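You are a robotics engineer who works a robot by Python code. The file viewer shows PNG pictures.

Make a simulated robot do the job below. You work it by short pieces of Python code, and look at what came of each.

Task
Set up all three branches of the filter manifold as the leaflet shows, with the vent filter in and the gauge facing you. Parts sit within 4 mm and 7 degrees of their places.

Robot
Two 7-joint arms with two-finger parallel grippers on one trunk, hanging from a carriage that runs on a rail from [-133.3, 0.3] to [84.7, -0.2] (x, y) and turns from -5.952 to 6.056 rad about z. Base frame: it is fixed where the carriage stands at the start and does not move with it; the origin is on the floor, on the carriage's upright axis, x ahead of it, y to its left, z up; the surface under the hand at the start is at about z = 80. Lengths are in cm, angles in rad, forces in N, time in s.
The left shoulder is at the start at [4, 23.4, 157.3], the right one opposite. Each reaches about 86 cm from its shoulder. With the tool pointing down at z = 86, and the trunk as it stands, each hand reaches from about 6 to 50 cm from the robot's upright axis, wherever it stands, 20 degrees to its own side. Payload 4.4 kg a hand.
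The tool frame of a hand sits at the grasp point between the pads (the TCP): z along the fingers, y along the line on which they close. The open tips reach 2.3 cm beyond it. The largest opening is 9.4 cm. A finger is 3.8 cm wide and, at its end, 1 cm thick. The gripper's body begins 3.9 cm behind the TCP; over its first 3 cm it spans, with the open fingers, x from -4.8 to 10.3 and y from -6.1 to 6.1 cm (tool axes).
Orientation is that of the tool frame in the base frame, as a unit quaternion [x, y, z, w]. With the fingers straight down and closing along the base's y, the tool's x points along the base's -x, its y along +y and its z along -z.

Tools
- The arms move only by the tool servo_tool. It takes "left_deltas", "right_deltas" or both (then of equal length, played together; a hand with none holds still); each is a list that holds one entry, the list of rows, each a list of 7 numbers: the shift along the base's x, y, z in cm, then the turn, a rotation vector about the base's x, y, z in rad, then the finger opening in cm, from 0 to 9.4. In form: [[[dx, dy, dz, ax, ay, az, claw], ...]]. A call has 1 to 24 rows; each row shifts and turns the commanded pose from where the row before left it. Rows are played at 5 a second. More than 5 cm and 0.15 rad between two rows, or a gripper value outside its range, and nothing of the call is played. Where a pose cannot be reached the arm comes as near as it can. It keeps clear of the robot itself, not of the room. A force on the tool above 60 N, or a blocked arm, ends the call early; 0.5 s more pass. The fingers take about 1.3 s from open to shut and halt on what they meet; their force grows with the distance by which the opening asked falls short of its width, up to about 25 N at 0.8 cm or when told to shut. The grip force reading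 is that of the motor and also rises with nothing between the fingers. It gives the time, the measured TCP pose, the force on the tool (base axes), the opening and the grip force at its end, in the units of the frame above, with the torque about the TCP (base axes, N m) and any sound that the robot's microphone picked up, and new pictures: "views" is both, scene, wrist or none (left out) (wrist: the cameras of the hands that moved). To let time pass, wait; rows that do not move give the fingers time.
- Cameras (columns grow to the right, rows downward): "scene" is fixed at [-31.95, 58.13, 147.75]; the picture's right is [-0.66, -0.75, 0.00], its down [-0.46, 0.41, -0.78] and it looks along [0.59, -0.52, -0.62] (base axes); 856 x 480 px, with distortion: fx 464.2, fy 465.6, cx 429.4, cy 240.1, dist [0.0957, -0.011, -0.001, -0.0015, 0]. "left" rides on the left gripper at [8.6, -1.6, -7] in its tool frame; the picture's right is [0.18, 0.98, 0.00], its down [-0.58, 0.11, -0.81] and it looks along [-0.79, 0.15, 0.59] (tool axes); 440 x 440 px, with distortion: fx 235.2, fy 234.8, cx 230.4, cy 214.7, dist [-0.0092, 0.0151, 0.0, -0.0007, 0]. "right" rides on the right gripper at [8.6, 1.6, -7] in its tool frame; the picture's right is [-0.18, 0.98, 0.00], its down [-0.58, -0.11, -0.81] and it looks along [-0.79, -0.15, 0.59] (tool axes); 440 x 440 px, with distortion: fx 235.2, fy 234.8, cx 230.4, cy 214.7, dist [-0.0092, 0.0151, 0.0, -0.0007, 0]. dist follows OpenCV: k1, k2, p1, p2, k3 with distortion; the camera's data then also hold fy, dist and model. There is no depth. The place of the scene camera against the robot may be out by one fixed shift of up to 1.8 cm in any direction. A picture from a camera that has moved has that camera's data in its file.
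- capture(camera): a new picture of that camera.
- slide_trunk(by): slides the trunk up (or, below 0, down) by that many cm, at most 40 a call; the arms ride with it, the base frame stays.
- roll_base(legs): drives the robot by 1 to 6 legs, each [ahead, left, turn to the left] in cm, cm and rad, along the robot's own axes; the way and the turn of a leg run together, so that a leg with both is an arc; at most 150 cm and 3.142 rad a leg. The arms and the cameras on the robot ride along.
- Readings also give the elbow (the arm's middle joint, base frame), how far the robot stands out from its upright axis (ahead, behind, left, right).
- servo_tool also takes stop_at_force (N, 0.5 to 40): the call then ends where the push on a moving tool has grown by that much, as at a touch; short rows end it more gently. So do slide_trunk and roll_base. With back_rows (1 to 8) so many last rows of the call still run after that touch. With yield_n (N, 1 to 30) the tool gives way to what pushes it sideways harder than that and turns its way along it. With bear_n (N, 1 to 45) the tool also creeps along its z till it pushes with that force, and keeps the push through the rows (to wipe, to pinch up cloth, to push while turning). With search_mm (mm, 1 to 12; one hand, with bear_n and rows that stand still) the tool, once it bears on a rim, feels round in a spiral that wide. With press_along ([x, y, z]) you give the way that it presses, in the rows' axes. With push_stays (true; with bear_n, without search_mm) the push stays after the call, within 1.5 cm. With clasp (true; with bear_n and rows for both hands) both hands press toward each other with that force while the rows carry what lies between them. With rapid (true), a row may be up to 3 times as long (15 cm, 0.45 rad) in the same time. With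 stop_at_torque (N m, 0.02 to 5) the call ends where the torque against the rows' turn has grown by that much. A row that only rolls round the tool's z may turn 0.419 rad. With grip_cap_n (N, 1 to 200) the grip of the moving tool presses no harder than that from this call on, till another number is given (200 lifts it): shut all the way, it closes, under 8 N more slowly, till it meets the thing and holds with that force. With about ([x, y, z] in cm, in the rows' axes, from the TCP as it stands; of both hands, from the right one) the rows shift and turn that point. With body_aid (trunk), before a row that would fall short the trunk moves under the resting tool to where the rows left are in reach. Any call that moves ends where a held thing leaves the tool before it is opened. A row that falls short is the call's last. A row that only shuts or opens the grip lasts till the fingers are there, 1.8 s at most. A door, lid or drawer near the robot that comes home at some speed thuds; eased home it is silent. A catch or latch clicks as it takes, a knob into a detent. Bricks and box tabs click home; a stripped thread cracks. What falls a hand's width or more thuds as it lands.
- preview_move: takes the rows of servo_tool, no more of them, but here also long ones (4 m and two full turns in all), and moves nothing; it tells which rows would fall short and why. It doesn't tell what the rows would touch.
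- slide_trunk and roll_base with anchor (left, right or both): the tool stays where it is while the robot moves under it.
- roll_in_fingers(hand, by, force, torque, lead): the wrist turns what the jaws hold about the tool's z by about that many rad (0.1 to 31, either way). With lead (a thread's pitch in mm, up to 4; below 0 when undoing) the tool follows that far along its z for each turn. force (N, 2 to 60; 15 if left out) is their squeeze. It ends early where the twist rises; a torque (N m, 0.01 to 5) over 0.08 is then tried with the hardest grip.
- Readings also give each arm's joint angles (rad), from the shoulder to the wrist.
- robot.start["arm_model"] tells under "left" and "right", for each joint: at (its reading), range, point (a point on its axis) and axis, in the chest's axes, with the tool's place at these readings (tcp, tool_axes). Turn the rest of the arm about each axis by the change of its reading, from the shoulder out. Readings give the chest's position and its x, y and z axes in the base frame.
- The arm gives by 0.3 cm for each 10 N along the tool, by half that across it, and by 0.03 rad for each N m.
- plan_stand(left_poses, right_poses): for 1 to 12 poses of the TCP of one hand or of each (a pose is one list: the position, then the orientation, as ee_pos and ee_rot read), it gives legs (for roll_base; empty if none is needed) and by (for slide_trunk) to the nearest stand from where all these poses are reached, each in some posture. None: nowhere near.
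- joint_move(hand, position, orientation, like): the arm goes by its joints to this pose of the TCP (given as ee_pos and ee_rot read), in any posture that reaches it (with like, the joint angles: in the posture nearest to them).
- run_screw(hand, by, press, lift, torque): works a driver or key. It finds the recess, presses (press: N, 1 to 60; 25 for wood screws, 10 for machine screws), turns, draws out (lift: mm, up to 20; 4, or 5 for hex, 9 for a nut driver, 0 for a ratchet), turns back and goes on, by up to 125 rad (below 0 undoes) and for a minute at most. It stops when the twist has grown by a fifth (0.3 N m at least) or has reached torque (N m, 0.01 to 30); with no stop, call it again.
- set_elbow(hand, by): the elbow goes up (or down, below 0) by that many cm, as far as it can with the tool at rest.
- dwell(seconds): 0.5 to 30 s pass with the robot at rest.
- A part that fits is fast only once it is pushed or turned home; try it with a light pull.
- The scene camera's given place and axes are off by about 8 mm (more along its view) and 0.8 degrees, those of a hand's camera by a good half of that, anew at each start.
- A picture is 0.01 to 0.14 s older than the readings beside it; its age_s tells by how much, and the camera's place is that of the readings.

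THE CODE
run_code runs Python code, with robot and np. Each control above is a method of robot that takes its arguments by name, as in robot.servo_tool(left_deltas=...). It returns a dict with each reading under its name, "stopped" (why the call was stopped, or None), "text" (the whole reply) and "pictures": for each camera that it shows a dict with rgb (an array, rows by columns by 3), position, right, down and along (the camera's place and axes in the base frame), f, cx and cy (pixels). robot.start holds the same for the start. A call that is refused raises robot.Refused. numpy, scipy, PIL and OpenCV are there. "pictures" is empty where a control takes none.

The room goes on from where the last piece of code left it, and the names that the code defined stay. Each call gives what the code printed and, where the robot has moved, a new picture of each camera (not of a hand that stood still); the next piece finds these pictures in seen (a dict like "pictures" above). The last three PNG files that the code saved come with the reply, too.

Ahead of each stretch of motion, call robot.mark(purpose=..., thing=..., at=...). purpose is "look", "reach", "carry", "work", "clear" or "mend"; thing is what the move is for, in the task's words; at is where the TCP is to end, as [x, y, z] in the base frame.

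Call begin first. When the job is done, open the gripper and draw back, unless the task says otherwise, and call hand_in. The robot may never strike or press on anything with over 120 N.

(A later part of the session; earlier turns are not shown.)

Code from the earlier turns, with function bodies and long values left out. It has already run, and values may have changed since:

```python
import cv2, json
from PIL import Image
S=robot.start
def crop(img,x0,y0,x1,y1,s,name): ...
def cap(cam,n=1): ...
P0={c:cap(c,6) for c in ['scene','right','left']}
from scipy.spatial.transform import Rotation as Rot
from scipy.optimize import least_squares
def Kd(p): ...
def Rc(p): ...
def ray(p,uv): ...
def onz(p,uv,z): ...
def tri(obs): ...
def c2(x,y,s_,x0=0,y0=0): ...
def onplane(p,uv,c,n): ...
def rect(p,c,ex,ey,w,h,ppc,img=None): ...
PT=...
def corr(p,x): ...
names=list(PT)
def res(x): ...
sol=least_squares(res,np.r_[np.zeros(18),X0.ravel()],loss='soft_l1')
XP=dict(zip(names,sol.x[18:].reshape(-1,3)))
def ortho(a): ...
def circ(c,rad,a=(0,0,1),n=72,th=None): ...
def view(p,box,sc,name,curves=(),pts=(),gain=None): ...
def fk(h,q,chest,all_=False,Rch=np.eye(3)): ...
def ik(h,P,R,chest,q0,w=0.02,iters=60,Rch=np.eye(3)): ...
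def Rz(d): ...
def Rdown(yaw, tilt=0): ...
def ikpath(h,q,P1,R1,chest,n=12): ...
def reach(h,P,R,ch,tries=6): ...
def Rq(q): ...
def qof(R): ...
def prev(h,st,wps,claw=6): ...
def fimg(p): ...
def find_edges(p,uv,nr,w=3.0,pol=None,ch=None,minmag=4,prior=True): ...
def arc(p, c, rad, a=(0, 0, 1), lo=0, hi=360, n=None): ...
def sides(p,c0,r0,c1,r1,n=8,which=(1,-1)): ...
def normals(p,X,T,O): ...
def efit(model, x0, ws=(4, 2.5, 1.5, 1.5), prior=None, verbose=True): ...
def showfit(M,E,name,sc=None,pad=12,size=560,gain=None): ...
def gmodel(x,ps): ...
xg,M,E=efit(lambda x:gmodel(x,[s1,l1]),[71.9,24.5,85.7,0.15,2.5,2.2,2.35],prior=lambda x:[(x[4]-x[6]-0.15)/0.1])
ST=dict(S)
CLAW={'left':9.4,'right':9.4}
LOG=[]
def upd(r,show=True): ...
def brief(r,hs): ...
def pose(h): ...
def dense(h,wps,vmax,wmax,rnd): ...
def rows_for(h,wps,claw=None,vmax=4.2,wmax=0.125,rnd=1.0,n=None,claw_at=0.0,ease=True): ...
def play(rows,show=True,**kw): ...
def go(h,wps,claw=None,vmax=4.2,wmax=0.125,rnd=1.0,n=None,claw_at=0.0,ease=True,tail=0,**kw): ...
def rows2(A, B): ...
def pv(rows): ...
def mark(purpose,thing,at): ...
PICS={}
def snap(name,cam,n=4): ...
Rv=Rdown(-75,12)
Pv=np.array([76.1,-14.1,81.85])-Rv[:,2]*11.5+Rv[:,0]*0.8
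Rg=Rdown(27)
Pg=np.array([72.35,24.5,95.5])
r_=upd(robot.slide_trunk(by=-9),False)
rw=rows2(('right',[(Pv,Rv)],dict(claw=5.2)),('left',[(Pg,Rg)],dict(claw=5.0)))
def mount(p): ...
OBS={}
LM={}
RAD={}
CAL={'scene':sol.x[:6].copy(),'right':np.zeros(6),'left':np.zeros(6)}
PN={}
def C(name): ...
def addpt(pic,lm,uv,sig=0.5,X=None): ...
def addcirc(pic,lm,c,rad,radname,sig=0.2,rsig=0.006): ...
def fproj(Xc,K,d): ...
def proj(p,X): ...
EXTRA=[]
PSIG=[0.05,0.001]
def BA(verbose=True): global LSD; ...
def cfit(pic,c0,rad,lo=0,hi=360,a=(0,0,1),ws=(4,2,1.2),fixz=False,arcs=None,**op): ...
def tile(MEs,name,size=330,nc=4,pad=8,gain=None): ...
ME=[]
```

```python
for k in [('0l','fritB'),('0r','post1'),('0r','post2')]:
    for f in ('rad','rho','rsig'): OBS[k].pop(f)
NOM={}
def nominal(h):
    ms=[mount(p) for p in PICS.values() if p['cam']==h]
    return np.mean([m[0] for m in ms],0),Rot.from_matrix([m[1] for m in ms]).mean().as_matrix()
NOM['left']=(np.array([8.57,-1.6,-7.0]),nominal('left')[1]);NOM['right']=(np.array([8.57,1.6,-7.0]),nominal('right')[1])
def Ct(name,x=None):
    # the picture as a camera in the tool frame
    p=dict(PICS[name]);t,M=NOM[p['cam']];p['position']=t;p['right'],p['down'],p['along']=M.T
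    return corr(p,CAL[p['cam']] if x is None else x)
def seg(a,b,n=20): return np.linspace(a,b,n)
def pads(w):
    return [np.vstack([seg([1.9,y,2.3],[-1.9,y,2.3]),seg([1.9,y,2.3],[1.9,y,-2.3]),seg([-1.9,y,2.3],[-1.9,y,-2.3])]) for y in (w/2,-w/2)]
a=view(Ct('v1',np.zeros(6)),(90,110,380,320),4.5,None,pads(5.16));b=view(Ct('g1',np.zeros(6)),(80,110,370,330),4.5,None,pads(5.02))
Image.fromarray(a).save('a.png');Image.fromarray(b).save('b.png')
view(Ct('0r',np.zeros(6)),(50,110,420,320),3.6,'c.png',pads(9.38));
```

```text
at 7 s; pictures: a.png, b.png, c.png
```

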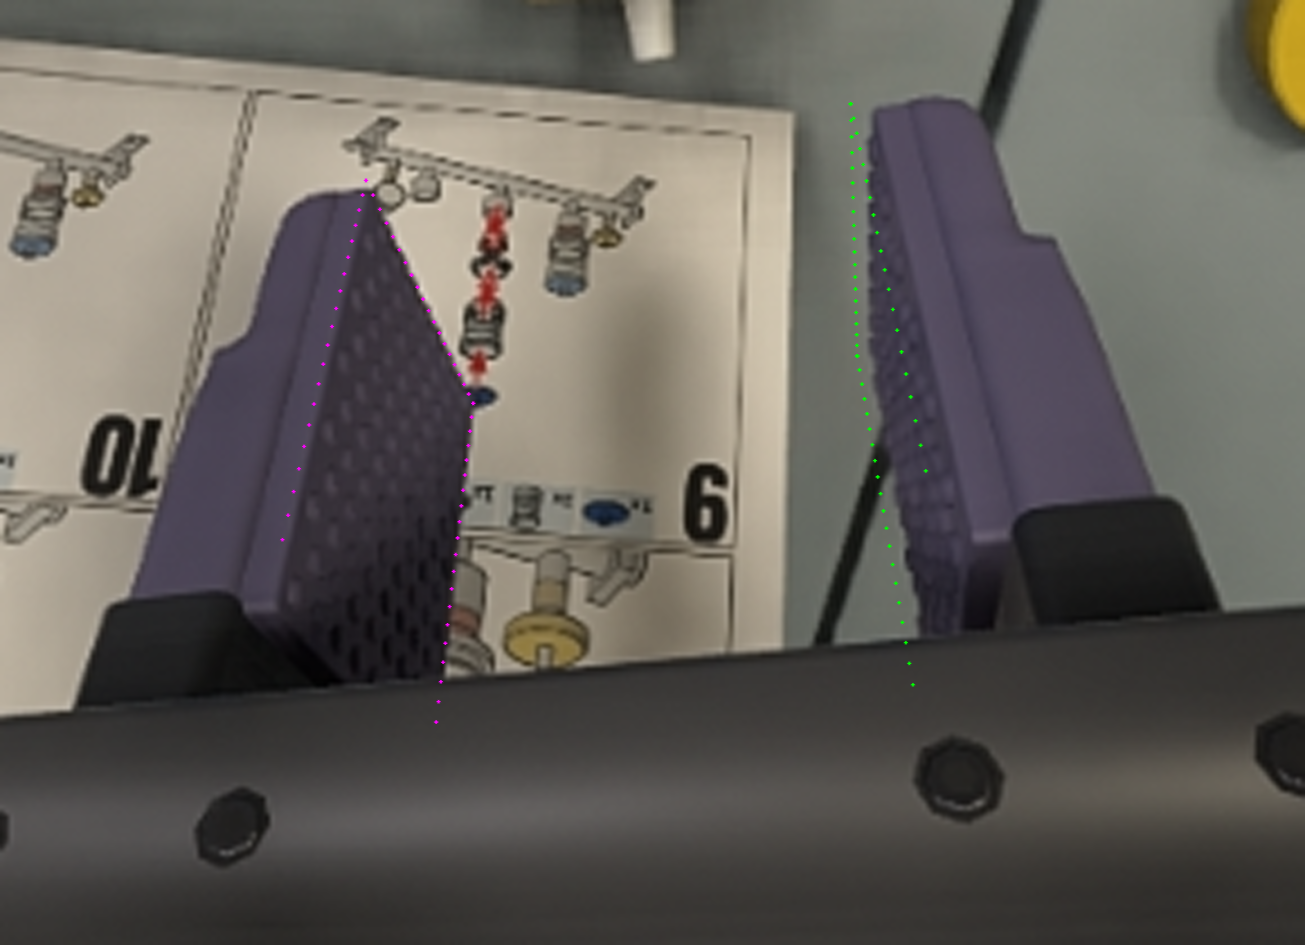

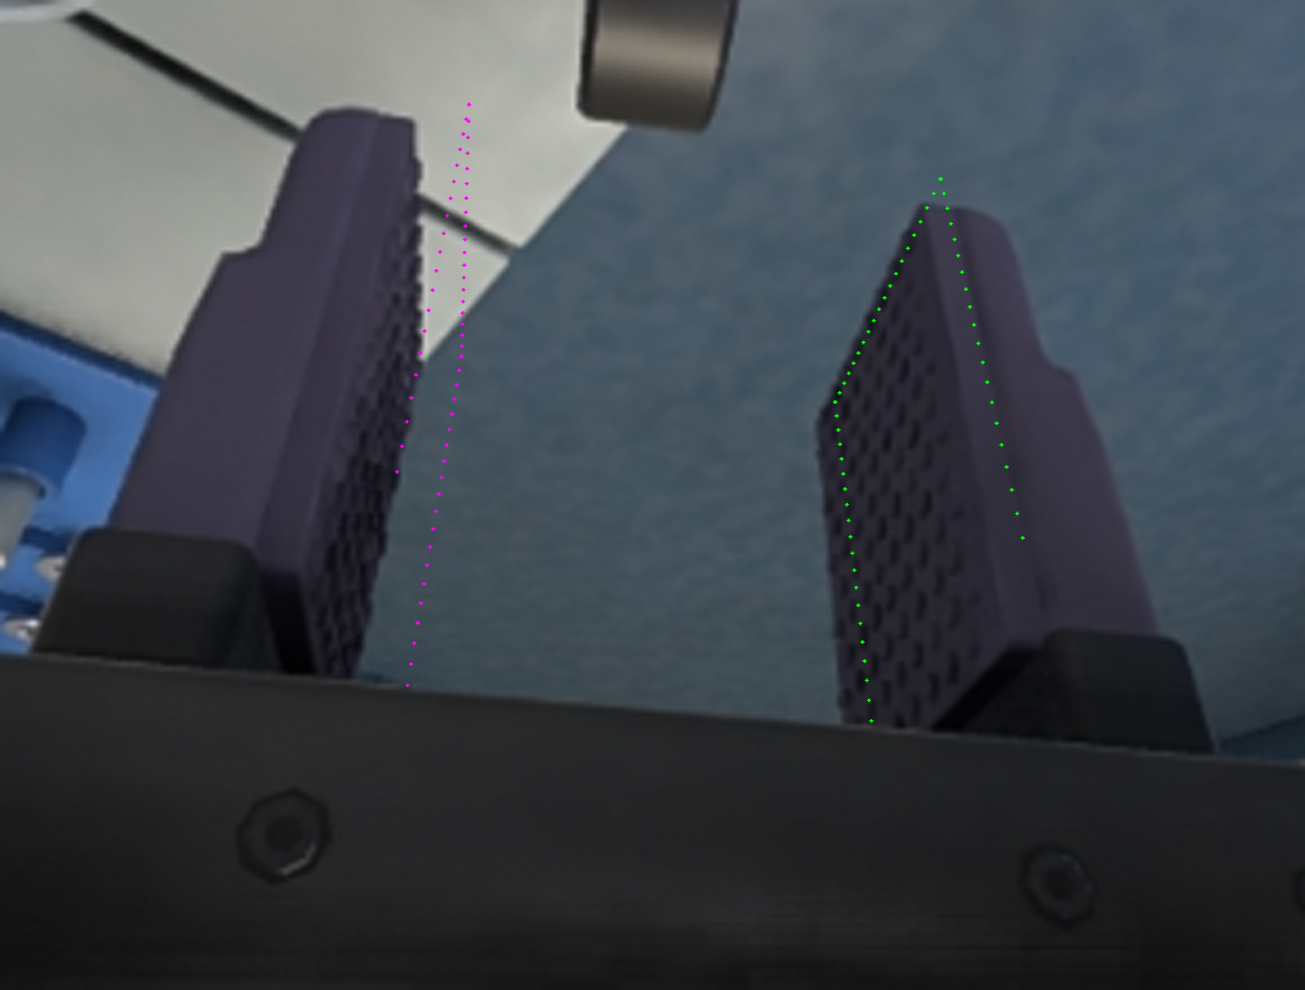

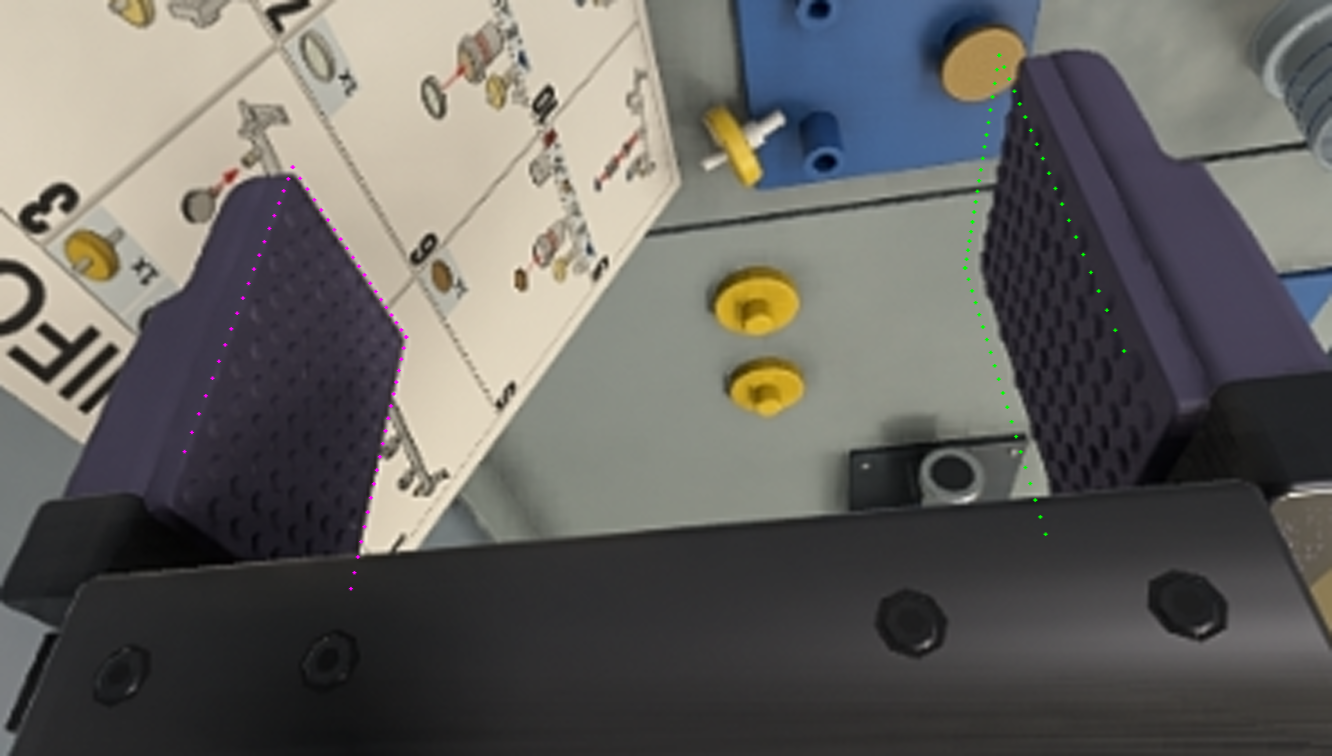

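```python
def line(a,b,o,n=10):
    X=np.linspace(a,b,n);T=np.tile(np.array(b,float)-a,(n,1));return X,T/np.linalg.norm(T[0]),np.tile(np.array(o,float),(n,1))
def blobc(p,uv,rad):
    uv=np.array(uv,float)
    for it in range(4):
        t=np.linspace(0,2*np.pi,40,endpoint=False);n=np.c_[np.cos(t),np.sin(t)]
        e,ok=find_edges(p,uv+rad*n,n,3,pol=1,minmag=1.5,prior=False)
        (cx,cy),(a,b),an=cv2.fitEllipse(e[ok].astype(np.float32));uv=np.array([cx,cy]);rad=(a+b)/4
    return uv
SCR={'right':[blobc(PICS['v1'],u,r_) for u,r_ in [((83,297),7.5),((141,293.5),8),((303,283),9),((379.5,278),10)]],
     'left':[blobc(PICS['g1'],u,r_) for u,r_ in [((60,290.5),10.5),((143,295.5),10),((315,306.5),8.5),((376.5,311),8)]]}
print(SCR)
FP=['0r','v1','0l','g1']
def fmodel(x):
    o=[];d,xf,zt,t1,t2,xb=x[12:18]
    for nm in FP:
        h=PICS[nm]['cam'];p=Ct(nm,x[:6] if h=='right' else x[6:12]);hw=PICS[nm]['width']/2
        for sg in (1,-1):
            y=sg*(hw+d)
            o+=[(p,line([1.4,y,2.3],[-1.5,y,2.3],[0,-sg,0]),dict(pol=1)),(p,line([-1.9,y,1.8],[-1.9,y,-.6],[0,-sg,0]),dict(pol=1)),
                (p,line([1.9,sg*(hw+.15),zt],[1.9,sg*(hw+.6),zt],[0,0,1],5),dict()),
                (p,line([1.9,sg*(hw+t1),1.5],[1.9,sg*(hw+t1),.6],[0,sg,0],6),dict()),
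                (p,line([1.9,sg*(hw+t2),-1.2],[1.9,sg*(hw+t2),-2.3],[0,sg,0],6),dict())]
        o.append((p,line([xb,-1.8,-3.9],[xb,1.8,-3.9],[0,0,1],10),dict(pol=1)))
    return o
def fprior(x):
    o=list(x[:3]/.28)+list(x[3:6]/.005)+list(x[6:9]/.28)+list(x[9:12]/.005)+[(x[12]-0.03)/0.05,(x[13])/.1,(x[14]-2.22)/.05]
    xs,zs,y1,y2=x[18:22]
    for h,nm,c in (('right','v1',x[:6]),('left','g1',x[6:12])):
        o+=list(((proj(Ct(nm,c),[[xs,-y2,zs],[xs,-y1,zs],[xs,y1,zs],[xs,y2,zs]])-np.array(SCR[h]))/0.25).ravel())
    return o+[(xs-x[17]-0.1)/0.15]
x0=np.r_[-0.15,0,0,0,0,0,0.3,-0.15,0,0,0,0,0.03,0,2.22,1.0,1.5,2.6,2.7,-4.9,2.2,4.0]
x0=least_squares(lambda x:np.r_[fprior(x),(x-x0)/0.15],x0).x;print(x0)
xf_,M,E=efit(fmodel,x0,ws=(7,4,2,1.5),prior=fprior)
showfit(M,E,'a.png',size=700,pad=25)
print(xf_[:12].reshape(2,6)*[1,1,1,57.3,57.3,57.3],np.array(fprior(xf_))[15:])
```

```text
{'right': [array([ 83.36, 297.24]), array([141.21, 293.15]), array([302.66, 282.8 ]), array([379.46, 277.7 ])], 'left': [array([ 59.33, 289.93]), array([142.6, 295.3]), array([313.86, 306.79]), array([374.05, 310.31])]}
[-0.16  0.02 -0.15 -0.    0.    0.    0.39 -0.19  0.18  0.    0.   -0.01  0.03 -0.    2.22  1.    1.5   2.58  2.66 -4.98  2.2   4.01]
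fit [-0.187, -0.051, 0.19, -0.001, 0.006, 0.001, 0.407, -0.237, 0.51, 0.004, -0.002, -0.01, 0.057, 0.0, 2.191, 0.958, 1.323, 2.704, 2.584, -4.789, 2.14, 3.905] | n,med px [(10, 0.27), (10, 0.18), (5, 0.15), (6, 0.25), (6, 0.06), (10, 0.04), (10, 0.2), (5, 0.16), (6, 1.0), (5, 0.45), (0, 0), (10, 0.95), (8, 0.71), (5, 0.16), (4, 1.86), (6, 0.26), (10, 0.14), (10, 0.31), (5, 0.21), (6, 0.12), (6, 0.1), (0, 0), (10, 0.13), (10, 0.1), (4, 0.32), (5, 0.44), (6, 0.25), (10, 0.21), (10, 0.24), (5, 0.27), (6, 0.07), (6, 0.12), (0, 0), (10, 0.08), (10, 0.1), (5, 0.12), (6, 0.27), (6, 0.31), (10, 0.73), (10, 0.26), (5, 0.24), (6, 1.44), (6, 0.06), (2, 0.16)]
[[-0.19 -0.05  0.19 -0.06  0.33  0.06]
 [ 0.41 -0.24  0.51  0.22 -0.09 -0.55]] [-0.46  1.08  0.67  1.6   0.14 -0.51 -0.16 -0.77  0.48  0.28 -0.44 -0.16 -0.24 -1.5   2.37  0.55 -1.47]
at 7 s; pictures: a.png
```

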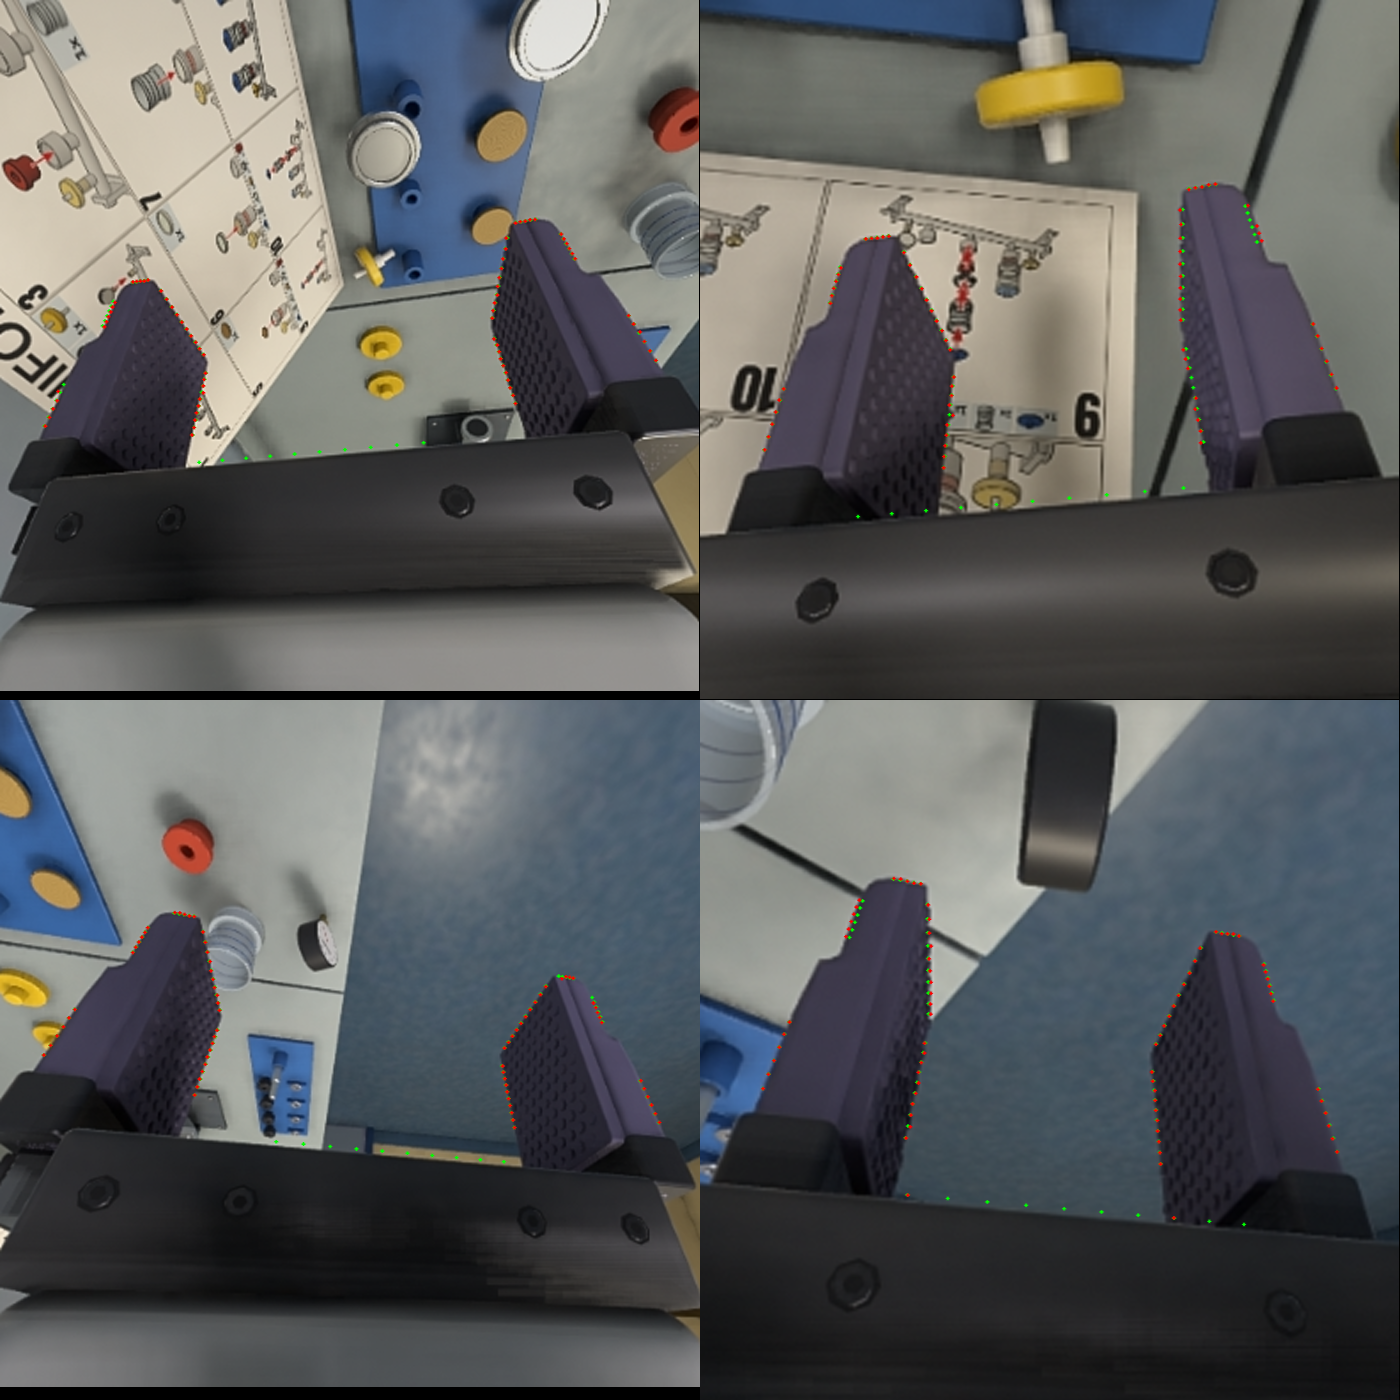

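```python
def fmodel(x):
    o=[];d,d2,zt,t1,t2,xb=x[12:18];d3,t1b,t2b=x[22:25]
    for nm in FP:
        h=PICS[nm]['cam'];p=Ct(nm,x[:6] if h=='right' else x[6:12]);hw=PICS[nm]['width']/2
        for sg in (1,-1):
            graz=abs(sg*hw-p['position'][1])<1.6;wt=0.3 if graz else 1
            o+=[(p,line([1.4,sg*(hw+d),2.3],[-1.5,sg*(hw+d),2.3],[0,-sg,0]),dict(pol=1,wt=wt)),(p,line([-1.9,sg*(hw+d2),1.8],[-1.9,sg*(hw+d3),-.6],[0,-sg,0]),dict(pol=1,wt=wt)),
                (p,line([1.9,sg*(hw+.15),zt],[1.9,sg*(hw+.55),zt],[0,0,1],5),dict()),
                (p,line([1.9,sg*(hw+t1),1.5],[1.9,sg*(hw+t1b),.6],[0,sg,0],6),dict(wt=.5)),
                (p,line([1.9,sg*(hw+t2),-1.2],[1.9,sg*(hw+t2b),-2.3],[0,sg,0],6),dict(wt=.5))]
        o.append((p,line([xb,-1.8,-3.9],[xb,1.8,-3.9],[0,0,1],10),dict(pol=1)))
    return o
def fprior(x):
    o=list(x[:3]/.28)+list(x[3:6]/.005)+list(x[6:9]/.28)+list(x[9:12]/.005)+[(x[12]-0.03)/0.05,(x[13]-0.03)/.05,(x[14]-2.22)/.05,(x[22]-.03)/.05]
    xs,zs,y1,y2=x[18:22]
    for h,nm,c in (('right','v1',x[:6]),('left','g1',x[6:12])):
        o+=list(((proj(Ct(nm,c),[[xs,-y2,zs],[xs,-y1,zs],[xs,y1,zs],[xs,y2,zs]])-np.array(SCR[h]))/0.4).ravel())
    return o+[(xs-x[17]-0.1)/0.15]
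x0=np.r_[xf_,0.05,0.96,1.32];x0[13]=0.05;x0[17]=2.4
xf_,M,E=efit(fmodel,x0,ws=(5,3,2,1.5),prior=fprior)
def fres(x): return np.concatenate([((proj(p,cv[0]).reshape(-1,2)-e)*n).sum(1)[ok]*wt/0.6 for (p,cv,op),(e,n,ok,wt) in zip(fmodel(x),E)]+[np.array(fprior(x))])
J=np.array([(fres(xf_+1e-5*v)-fres(xf_))/1e-5 for v in np.eye(len(xf_))]).T;FCOV=np.linalg.inv(J.T@J)[:12,:12]
u=np.array([1,1,1,57.3,57.3,57.3])
print(xf_[:12].reshape(2,6)*u,np.sqrt(np.diag(FCOV)).reshape(2,6)*u,np.array(fprior(xf_))[16:],sep='\n')
FMEAN=xf_[:12].copy()
```

```text
fit [-0.177, -0.078, 0.19, 0.001, 0.005, 0.0, 0.402, -0.264, 0.513, 0.005, -0.001, -0.009, 0.037, 0.076, 2.264, 0.982, 1.341, 2.635, 2.573, -4.746, 2.151, 3.923, 0.073, 0.981, 1.339] | n,med px [(10, 0.08), (10, 0.09), (5, 0.19), (6, 0.18), (6, 0.1), (10, 0.1), (10, 0.2), (5, 0.1), (6, 0.88), (5, 0.31), (10, 0.14), (10, 0.68), (8, 1.08), (5, 0.26), (5, 1.48), (6, 0.15), (10, 0.15), (10, 0.23), (5, 0.17), (6, 0.17), (6, 0.14), (8, 0.18), (10, 0.06), (10, 0.06), (3, 0.34), (4, 0.38), (6, 0.4), (10, 0.2), (10, 0.1), (5, 0.18), (6, 0.1), (6, 0.03), (10, 0.16), (10, 0.12), (10, 0.13), (5, 0.16), (6, 0.34), (6, 0.24), (10, 0.47), (10, 0.48), (5, 0.28), (6, 0.98), (6, 0.2), (10, 0.2)]
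[[-0.18 -0.08  0.19  0.03  0.28  0.  ]
 [ 0.4  -0.26  0.51  0.31 -0.05 -0.52]]
[[0.02 0.04 0.03 0.19 0.09 0.06]
 [0.02 0.04 0.03 0.18 0.08 0.05]]
[-0.1   0.23  0.32  0.72 -0.03 -0.19 -0.34 -0.16  0.12  0.28 -0.5  -0.11 -0.22 -1.17  1.19  0.02 -1.09]
at 7 s; pictures: none, as the robot has not moved
```

```python
import inspect
FW=np.linalg.cholesky(np.linalg.inv(FCOV+np.diag(np.tile([0.015,0.06,0.1,0.001,0.0005,0.0005],2)**2))).T
def BA(verbose=True):
    cnt={}
    for (pc,lm) in OBS: cnt[lm]=cnt.get(lm,0)+1
    pics=sorted({k[0] for k in OBS});lms=sorted(cnt);rads=sorted({o['rad'] for o in OBS.values() if 'rad' in o})
    wp=[p for p in pics if PICS[p]['cam']!='scene'];cams=['scene','right','left']
    x0=np.r_[np.concatenate([CAL[c] for c in cams]),np.concatenate([PN.get(p,np.zeros(6)) for p in wp]),np.concatenate([LM[l] for l in lms]),[RAD[r] for r in rads]]
    o1=18;o2=o1+6*len(wp);o3=o2+3*len(lms);li={l:i for i,l in enumerate(lms)};ri={r:i for i,r in enumerate(rads)}
    G=[]
    for p in pics:
        ks=[k for k in OBS if k[0]==p];P=PICS[p]
        G.append((p,ks,Rc(P),np.array(P['position']),Kd(P),cams.index(P['cam']),wp.index(p) if p in wp else -1,np.array([li[k[1]] for k in ks]),np.array([OBS[k]['uv'] for k in ks]),np.array([OBS[k]['sig'] for k in ks]),
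          np.array([i for i,k in enumerate(ks) if 'rad' in OBS[k]],int),np.array([ri[OBS[k]['rad']] for k in ks if 'rad' in OBS[k]],int),np.array([OBS[k]['rho'] for k in ks if 'rad' in OBS[k]]),np.array([OBS[k]['rsig'] for k in ks if 'rad' in OBS[k]])))
    def res(x,detail=False):
        X=x[o2:o3].reshape(-1,3);Rr=x[o3:];o=[];det=[]
        for p,ks,R,t,(K,d),ci,wi,idx,uv,sg,ii,rj,rho,rs in G:
            c=x[6*ci:6*ci+6]+(x[o1+6*wi:o1+6*wi+6] if wi>=0 else 0)
            Xc=((X[idx]-t)@R-c[:3])@cv2.Rodrigues(c[3:].copy())[0];e=fproj(Xc,K,d)-uv;o.append((e/sg[:,None]).ravel())
            er=np.linalg.norm(Xc[ii],axis=1)/Rr[rj]/rho-1 if len(ii) else np.zeros(0);o.append(er/rs if len(ii) else er)
            if detail:
                for j,k in enumerate(ks): det.append((k,e[j],sg[j],er[list(ii).index(j)] if j in ii else 0))
        if detail: return det
        o=np.concatenate(o);o=np.sign(o)*np.sqrt(8*(np.sqrt(1+o*o/4)-1))
        pr=[x[:3]/1.0,x[3:6]/0.009,FW@(x[6:18]-FMEAN),(x[o1:o2].reshape(-1,6)/np.repeat(PSIG,3)).ravel(),(x[o2:]-x0[o2:])/5]
        L={l:X[i] for l,i in li.items()};RR={r:Rr[i] for r,i in ri.items()};ex=[]
        for f in EXTRA:
            try: ex+=list(np.atleast_1d(f(L,RR)))
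            except KeyError: pass
        return np.concatenate([o]+pr+[np.array(ex)])
    so=least_squares(res,x0,x_scale='jac',max_nfev=15);x=so.x
    for i,c in enumerate(cams): CAL[c]=x[6*i:6*i+6].copy()
    for i,p in enumerate(wp): PN[p]=x[o1+6*i:o1+6*i+6].copy()
    for l,i in li.items(): LM[l]=x[o2+3*i:o2+3*i+3].copy()
    for r_,i in ri.items(): RAD[r_]=x[o3+i]
    cov=np.linalg.inv(so.jac.T@so.jac);sd=np.sqrt(np.diag(cov));u=np.array([1,1,1,57.3,57.3,57.3])
    global LSD;LSD={l:sd[o2+3*i:o2+3*i+3] for l,i in li.items()}
    if verbose:
        print('chi2/n %.2f'%(2*so.cost/max(1,len(so.fun)-len(x))))
        for i,c in enumerate(cams): print(c,CAL[c]*u,'+-',sd[6*i:6*i+6]*u)
        print({k:round(float(v),3) for k,v in RAD.items()})
        for k,e,sg,er in res(x,True):
            if np.abs(e).max()>3.5*sg or abs(er)>0.025: print('  big',k,e,round(er,3))
BA()
for k in ['post1','post2','fritA','stop1','lcorner','n10','mem','n3','seam']: print(k,LM[k],LSD[k])
YEL=[0.5,0.5,-1]
def vaxis(yaw,pit): return np.array([-np.sin(yaw)*np.cos(pit),np.cos(yaw)*np.cos(pit),-np.sin(pit)])
def vcurves(p,c,a,dims,full=True):
    rd,th,rc,lc,rt,lt,ru,lu=dims;o=[];sgn=np.sign((p['position']-c)@a)
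    o.append((p,sides(p,c-a*th*.3,rd,c+a*th*.3,rd,4),dict(ch=YEL,pol=-1)))
    o.append((p,arc(p,c-sgn*a*th/2,rd-.04,a,-70,70),dict(ch=YEL,pol=-1)))
    o.append((p,arc(p,c+sgn*a*th/2,rd-.04,a,110,150),dict(ch=YEL,pol=-1)));o.append((p,arc(p,c+sgn*a*th/2,rd-.04,a,210,250),dict(ch=YEL,pol=-1)))
    if full:
        o.append((p,sides(p,c+a*(th/2+.35),rc,c+a*(lc-.1),rc,4),dict(pol=-1)))
        o.append((p,sides(p,c+a*(lc+.2),rt,c+a*(lt-.15),rt,7),dict(pol=-1)))
        o.append((p,sides(p,c-a*(th/2+.7),ru+.03,c-a*(lu-.1),ru,5),dict(pol=-1)))
    return o
def vmodel(x):
    c=x[:3];a=vaxis(x[3],x[4]);o=[]
    for nm in ['v1','0r']:
        p=C(nm);o+=vcurves(p,c,a,x[5:13])
        for cc,d_ in ((c+a*x[10],a),(c-a*x[12],-a)):
            v=np.cross(a,p['position']-cc);v/=np.linalg.norm(v);o.append((p,line(cc-v*.12,cc+v*.12,d_,3),dict(pol=-1)))
    return o
xv,M,E=efit(vmodel,[76.2,-14.1,81.9,0.26,0.37,1.8,0.8,0.6,1.4,0.35,3.1,0.28,1.9],ws=(5,3,2,1.5),prior=lambda x:[(x[8]-1.4)/.05])
showfit(M,E,'a.png',size=700,pad=12);print(np.degrees(xv[3:5]))
def gmodel2(x):
    c=x[:3];n=np.array([-np.sin(x[3]),np.cos(x[3]),0]);p=C('g1')
    return gmodel(x,[C('0l')])+[(p,arc(p,c+n*x[5]/2,x[4],n,-65,65),dict(pol=1)),(p,arc(p,c-n*x[5]/2,x[4],n,-65,65),dict(pol=1)),(p,sides(p,c-n*x[5]*.4,x[4],c+n*x[5]*.4,x[4],6),dict(pol=1))]
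def gmodel2(x):
    c=x[:3];n=np.array([-np.sin(x[3]),np.cos(x[3]),0]);p=C('g1');o=gmodel(x,[C('0l')])
    for sg in (1,-1):
        X,T,O=arc(p,c+sg*n*x[5]/2,x[4],n,-60,60);o.append((p,(X,T,O*0+sg*n),dict(pol=1)))
    return o+[(p,sides(p,c-n*x[5]*.4,x[4],c+n*x[5]*.4,x[4],6),dict(pol=1))]
xg,M,E=efit(gmodel2,xg,ws=(6,3,2,1.5),prior=lambda x:[(x[4]-x[6]-0.15)/0.1]);print(np.degrees(xg[3]));showfit(M,E,'b.png',pad=8)
```

```text
chi2/n 0.17
scene [-0.48  0.01 -0.14 -0.38 -0.37  0.31] +- [0.57 0.6  0.43 0.25 0.25 0.21]
right [-0.18 -0.08  0.15 -0.11  0.27  0.03] +- [0.02 0.07 0.09 0.16 0.08 0.06]
left [ 0.4  -0.3   0.52  0.27 -0.05 -0.53] +- [0.02 0.07 0.09 0.15 0.08 0.06]
{'frit': 1.911, 'stop': 1.975, 'post': 1.099, 'post2': 1.0}
post1 [76.66 -9.34 83.57] [0.06 0.06 0.17]
post2 [68.67 -9.33 82.36] [0.07 0.06 0.13]
fritA [73.28 -1.45 82.3 ] [0.13 0.07 0.13]
stop1 [66.24 12.45 82.96] [0.11 0.07 0.13]
lcorner [ 79.39 -17.26  80.51] [0.1  0.12 0.26]
n10 [ 67.55 -21.65  87.68] [0.08 0.1  0.13]
mem [ 63.51 -24.29  92.28] [0.08 0.09 0.11]
n3 [ 58.04 -30.64 102.76] [0.32 0.47 0.42]
seam [83.51 28.3  79.85] [0.37 0.16 0.26]
fit [75.959, -13.866, 82.053, 0.256, 0.357, 2.149, 0.819, 0.689, 1.4, 0.379, 2.982, 0.35, 1.918] | n,med px [(8, 0.11), (23, 0.17), (6, 0.62), (6, 0.31), (8, 0.08), (14, 0.09), (10, 0.08), (3, 0.23), (3, 0.1), (8, 0.13), (23, 0.09), (6, 0.37), (6, 0.13), (8, 0.32), (14, 0.2), (10, 0.51), (3, 0.26), (3, 0.28)]
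[14.65 20.47]
fit [72.544, 24.798, 85.075, 0.504, 2.471, 2.176, 2.286] | n,med px [(25, 0.05), (25, 0.25), (23, 0.81), (12, 0.14), (20, 0.12), (20, 0.18), (12, 0.16)]
28.85884640371132
at 7 s; pictures: a.png, b.png
```

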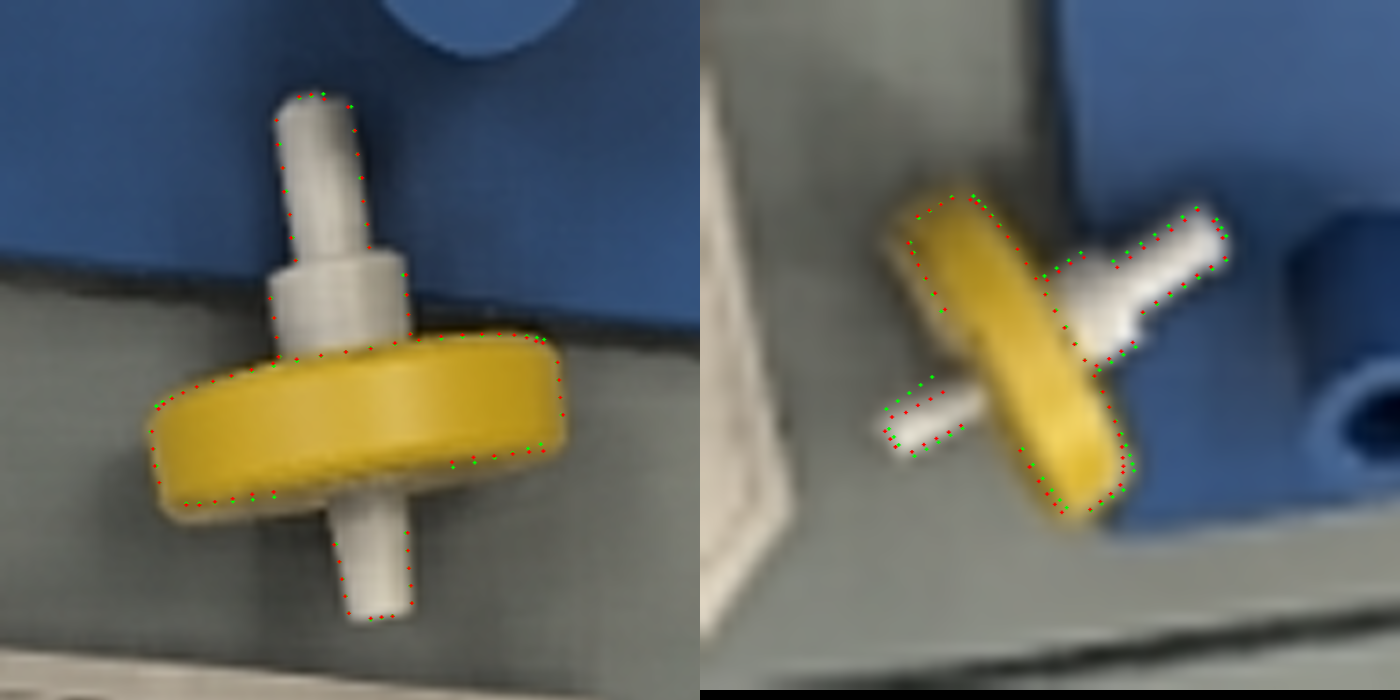

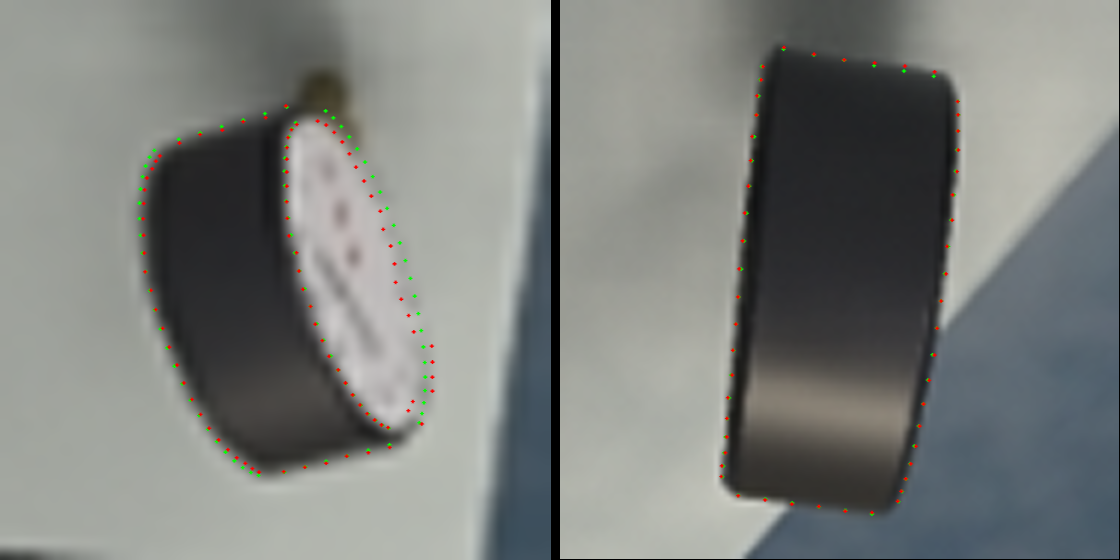

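```python
def tcp_from(name):
    c=C(name);t=Ct(name);R=Rc(c)@Rc(t).T;return c['position']-R@t['position'],R
def sync(name):
    h=PICS[name]['cam'];P,R=tcp_from(name);print('sync',h,P-pose(h)[0],np.degrees(Rot.from_matrix(R@pose(h)[1].T).as_rotvec()))
    ST[h+'_ee_pos']=P.tolist();ST[h+'_ee_rot']=qof(R).tolist()
def snap(name,cam,n=4):
    p=cap(cam,n);p['cam']=cam
    if cam!='scene':
        p['tcp'],p['Rt']=pose(cam);p['width']=ST[cam+'_width'];p['q']=ST[cam+'_joint angles'];p['chest']=ST['chest position'];p['chax']=ST['chest axes']
    PICS[name]=p;return p
for nm in ('v1','g1'):
    p=PICS[nm];p['q']=ST[p['cam']+'_joint angles'];p['chest']=ST['chest position'];p['chax']=ST['chest axes']
sync('v1');sync('g1')
Rv=Rdown(-90+np.degrees(xv[3]),12);Pv=xv[:3]-Rv@np.array([-0.5,0,1.0])
Rg=Rdown(np.degrees(xg[3]));Pg=np.r_[xg[:2],86.7]
print(Pv,Pg)
mark('reach','vent filter and gauge',Pv)
rw=rows2(('right',[(Pv-Rv[:,2]*5,Rv),(Pv,Rv)],dict(vmax=2.2)),('left',[(Pg+[0,0,5],Rg),(Pg,Rg)],dict(claw=3.6,vmax=2.2)))
if pv(rw):
    play(rw);snap('v2','right');snap('g2','left');snap('s2','scene')
    print(tcp_from('v2')[0],tcp_from('g2')[0])
```

```text
sync right [ 0.   -0.11 -0.08] [ 0.   -0.09  0.02]
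sync left [ 0.05 -0.06  0.09] [-0.12  0.09 -0.09]
[ 75.89 -13.59  83.13] [72.54 24.8  86.7 ]
preview: every row is in reach
t 9.3 stopped=None
 right pos [75.91, -13.6, 83.35] F [-0.2, 0.1, 4.2] T [0.07, -0.11, 0.06] w 5.14 gf 0.0 q [0.55, -0.01, -0.36, 0.53, 0.44, -1.08, 1.42] el [50.0, -22.0, 118.0]
 left pos [72.46, 24.79, 86.77] F [-0.3, -0.8, -0.3] T [0.02, 0.01, 0.01] w 3.63 gf 0.0 q [0.37, 0.32, -0.61, 1.08, 0.48, -1.26, 0.86] el [44.0, 34.0, 115.0]
 left joints allow a turn about the tool's z of: [4.189, -2.793]
 right joints allow a turn about the tool's z of: [1.745, -4.538] chest [24.45, -0.04, 148.35]
[ 75.87 -13.66  83.13] [72.66 24.81 86.86]
at 9 s; pictures: scene, right, left
```

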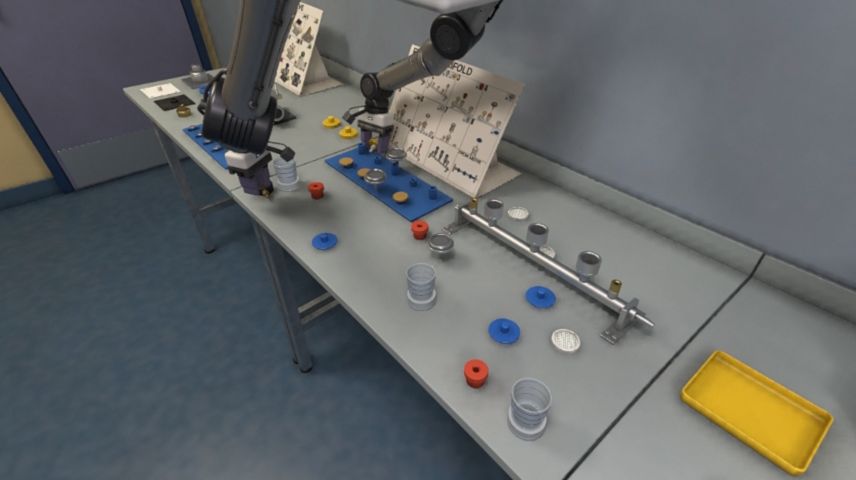

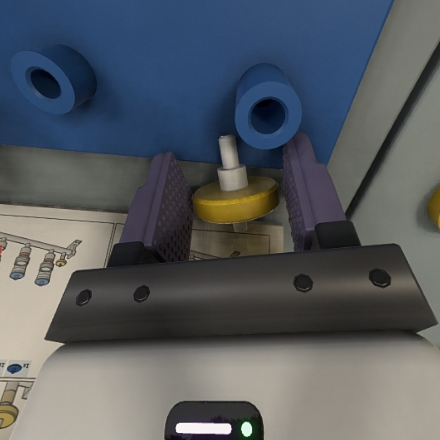

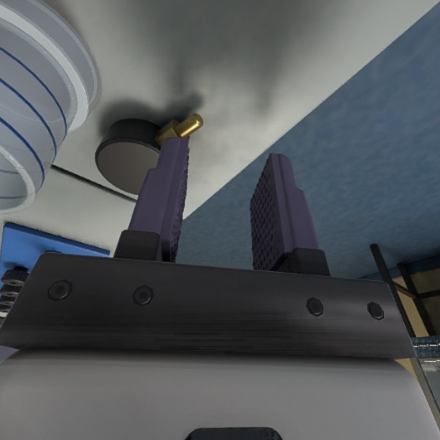

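```python
view(C('g2'),(70,70,270,230),6,'a.png',gain=0.7)
a=view(C('s2'),(215,140,335,220),10,'b.png',gain=0.8)
view(C('v2'),(130,50,350,270),5,'c.png')
p=C('g2')
for uv,z in [((201,121),81),((201,121),80.4),((129,166),82.2)]: print(onz(p,uv,z))
print(LOG[-1]['text'])
```

```text
[72.87 23.26 81.  ]
[73.22 23.44 80.4 ]
[77.64 21.2  82.2 ]
t: 9.3
left_ee_pos: [72.46, 24.79, 86.77]
left_ee_rot: [-0.248, 0.969, 0.003, 0.002]
left_contact_force: [-0.3, -0.8, -0.3]
left_wrist_torque: [0.02, 0.01, 0.01]
left_width: 3.63
left_gripper_force: 0.0
left_joint angles: [0.367, 0.325, -0.611, 1.084, 0.485, -1.26, 0.857]
left_elbow: [43.8, 33.7, 115.48]
right_ee_pos: [75.91, -13.6, 83.35]
right_ee_rot: [0.609, 0.786, 0.062, -0.083]
right_contact_force: [-0.2, 0.1, 4.2]
right_wrist_torque: [0.07, -0.11, 0.06]
right_width: 5.14
right_gripper_force: 0.0
right_joint angles: [0.545, -0.009, -0.358, 0.531, 0.438, -1.08, 1.419]
right_elbow: [50.46, -22.08, 117.8]
left joints allow a turn about the tool's z of: [4.189, -2.793]
right joints allow a turn about the tool's z of: [1.745, -4.538]
trunk travel left (down, up): [-62.0, 15.0]
robot x, y, heading: [24.67, -0.15, 0.005]
stands out: [57.2, 9.4, 41.6, 29.6]
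chest position: [24.45, -0.04, 148.35]
chest axes: [[1.0, 0.003, 0.0001], [-0.003, 1.0, 0.0001], [-0.0001, -0.0001, 1.0]]
at 9 s; pictures: a.png, b.png, c.png
```

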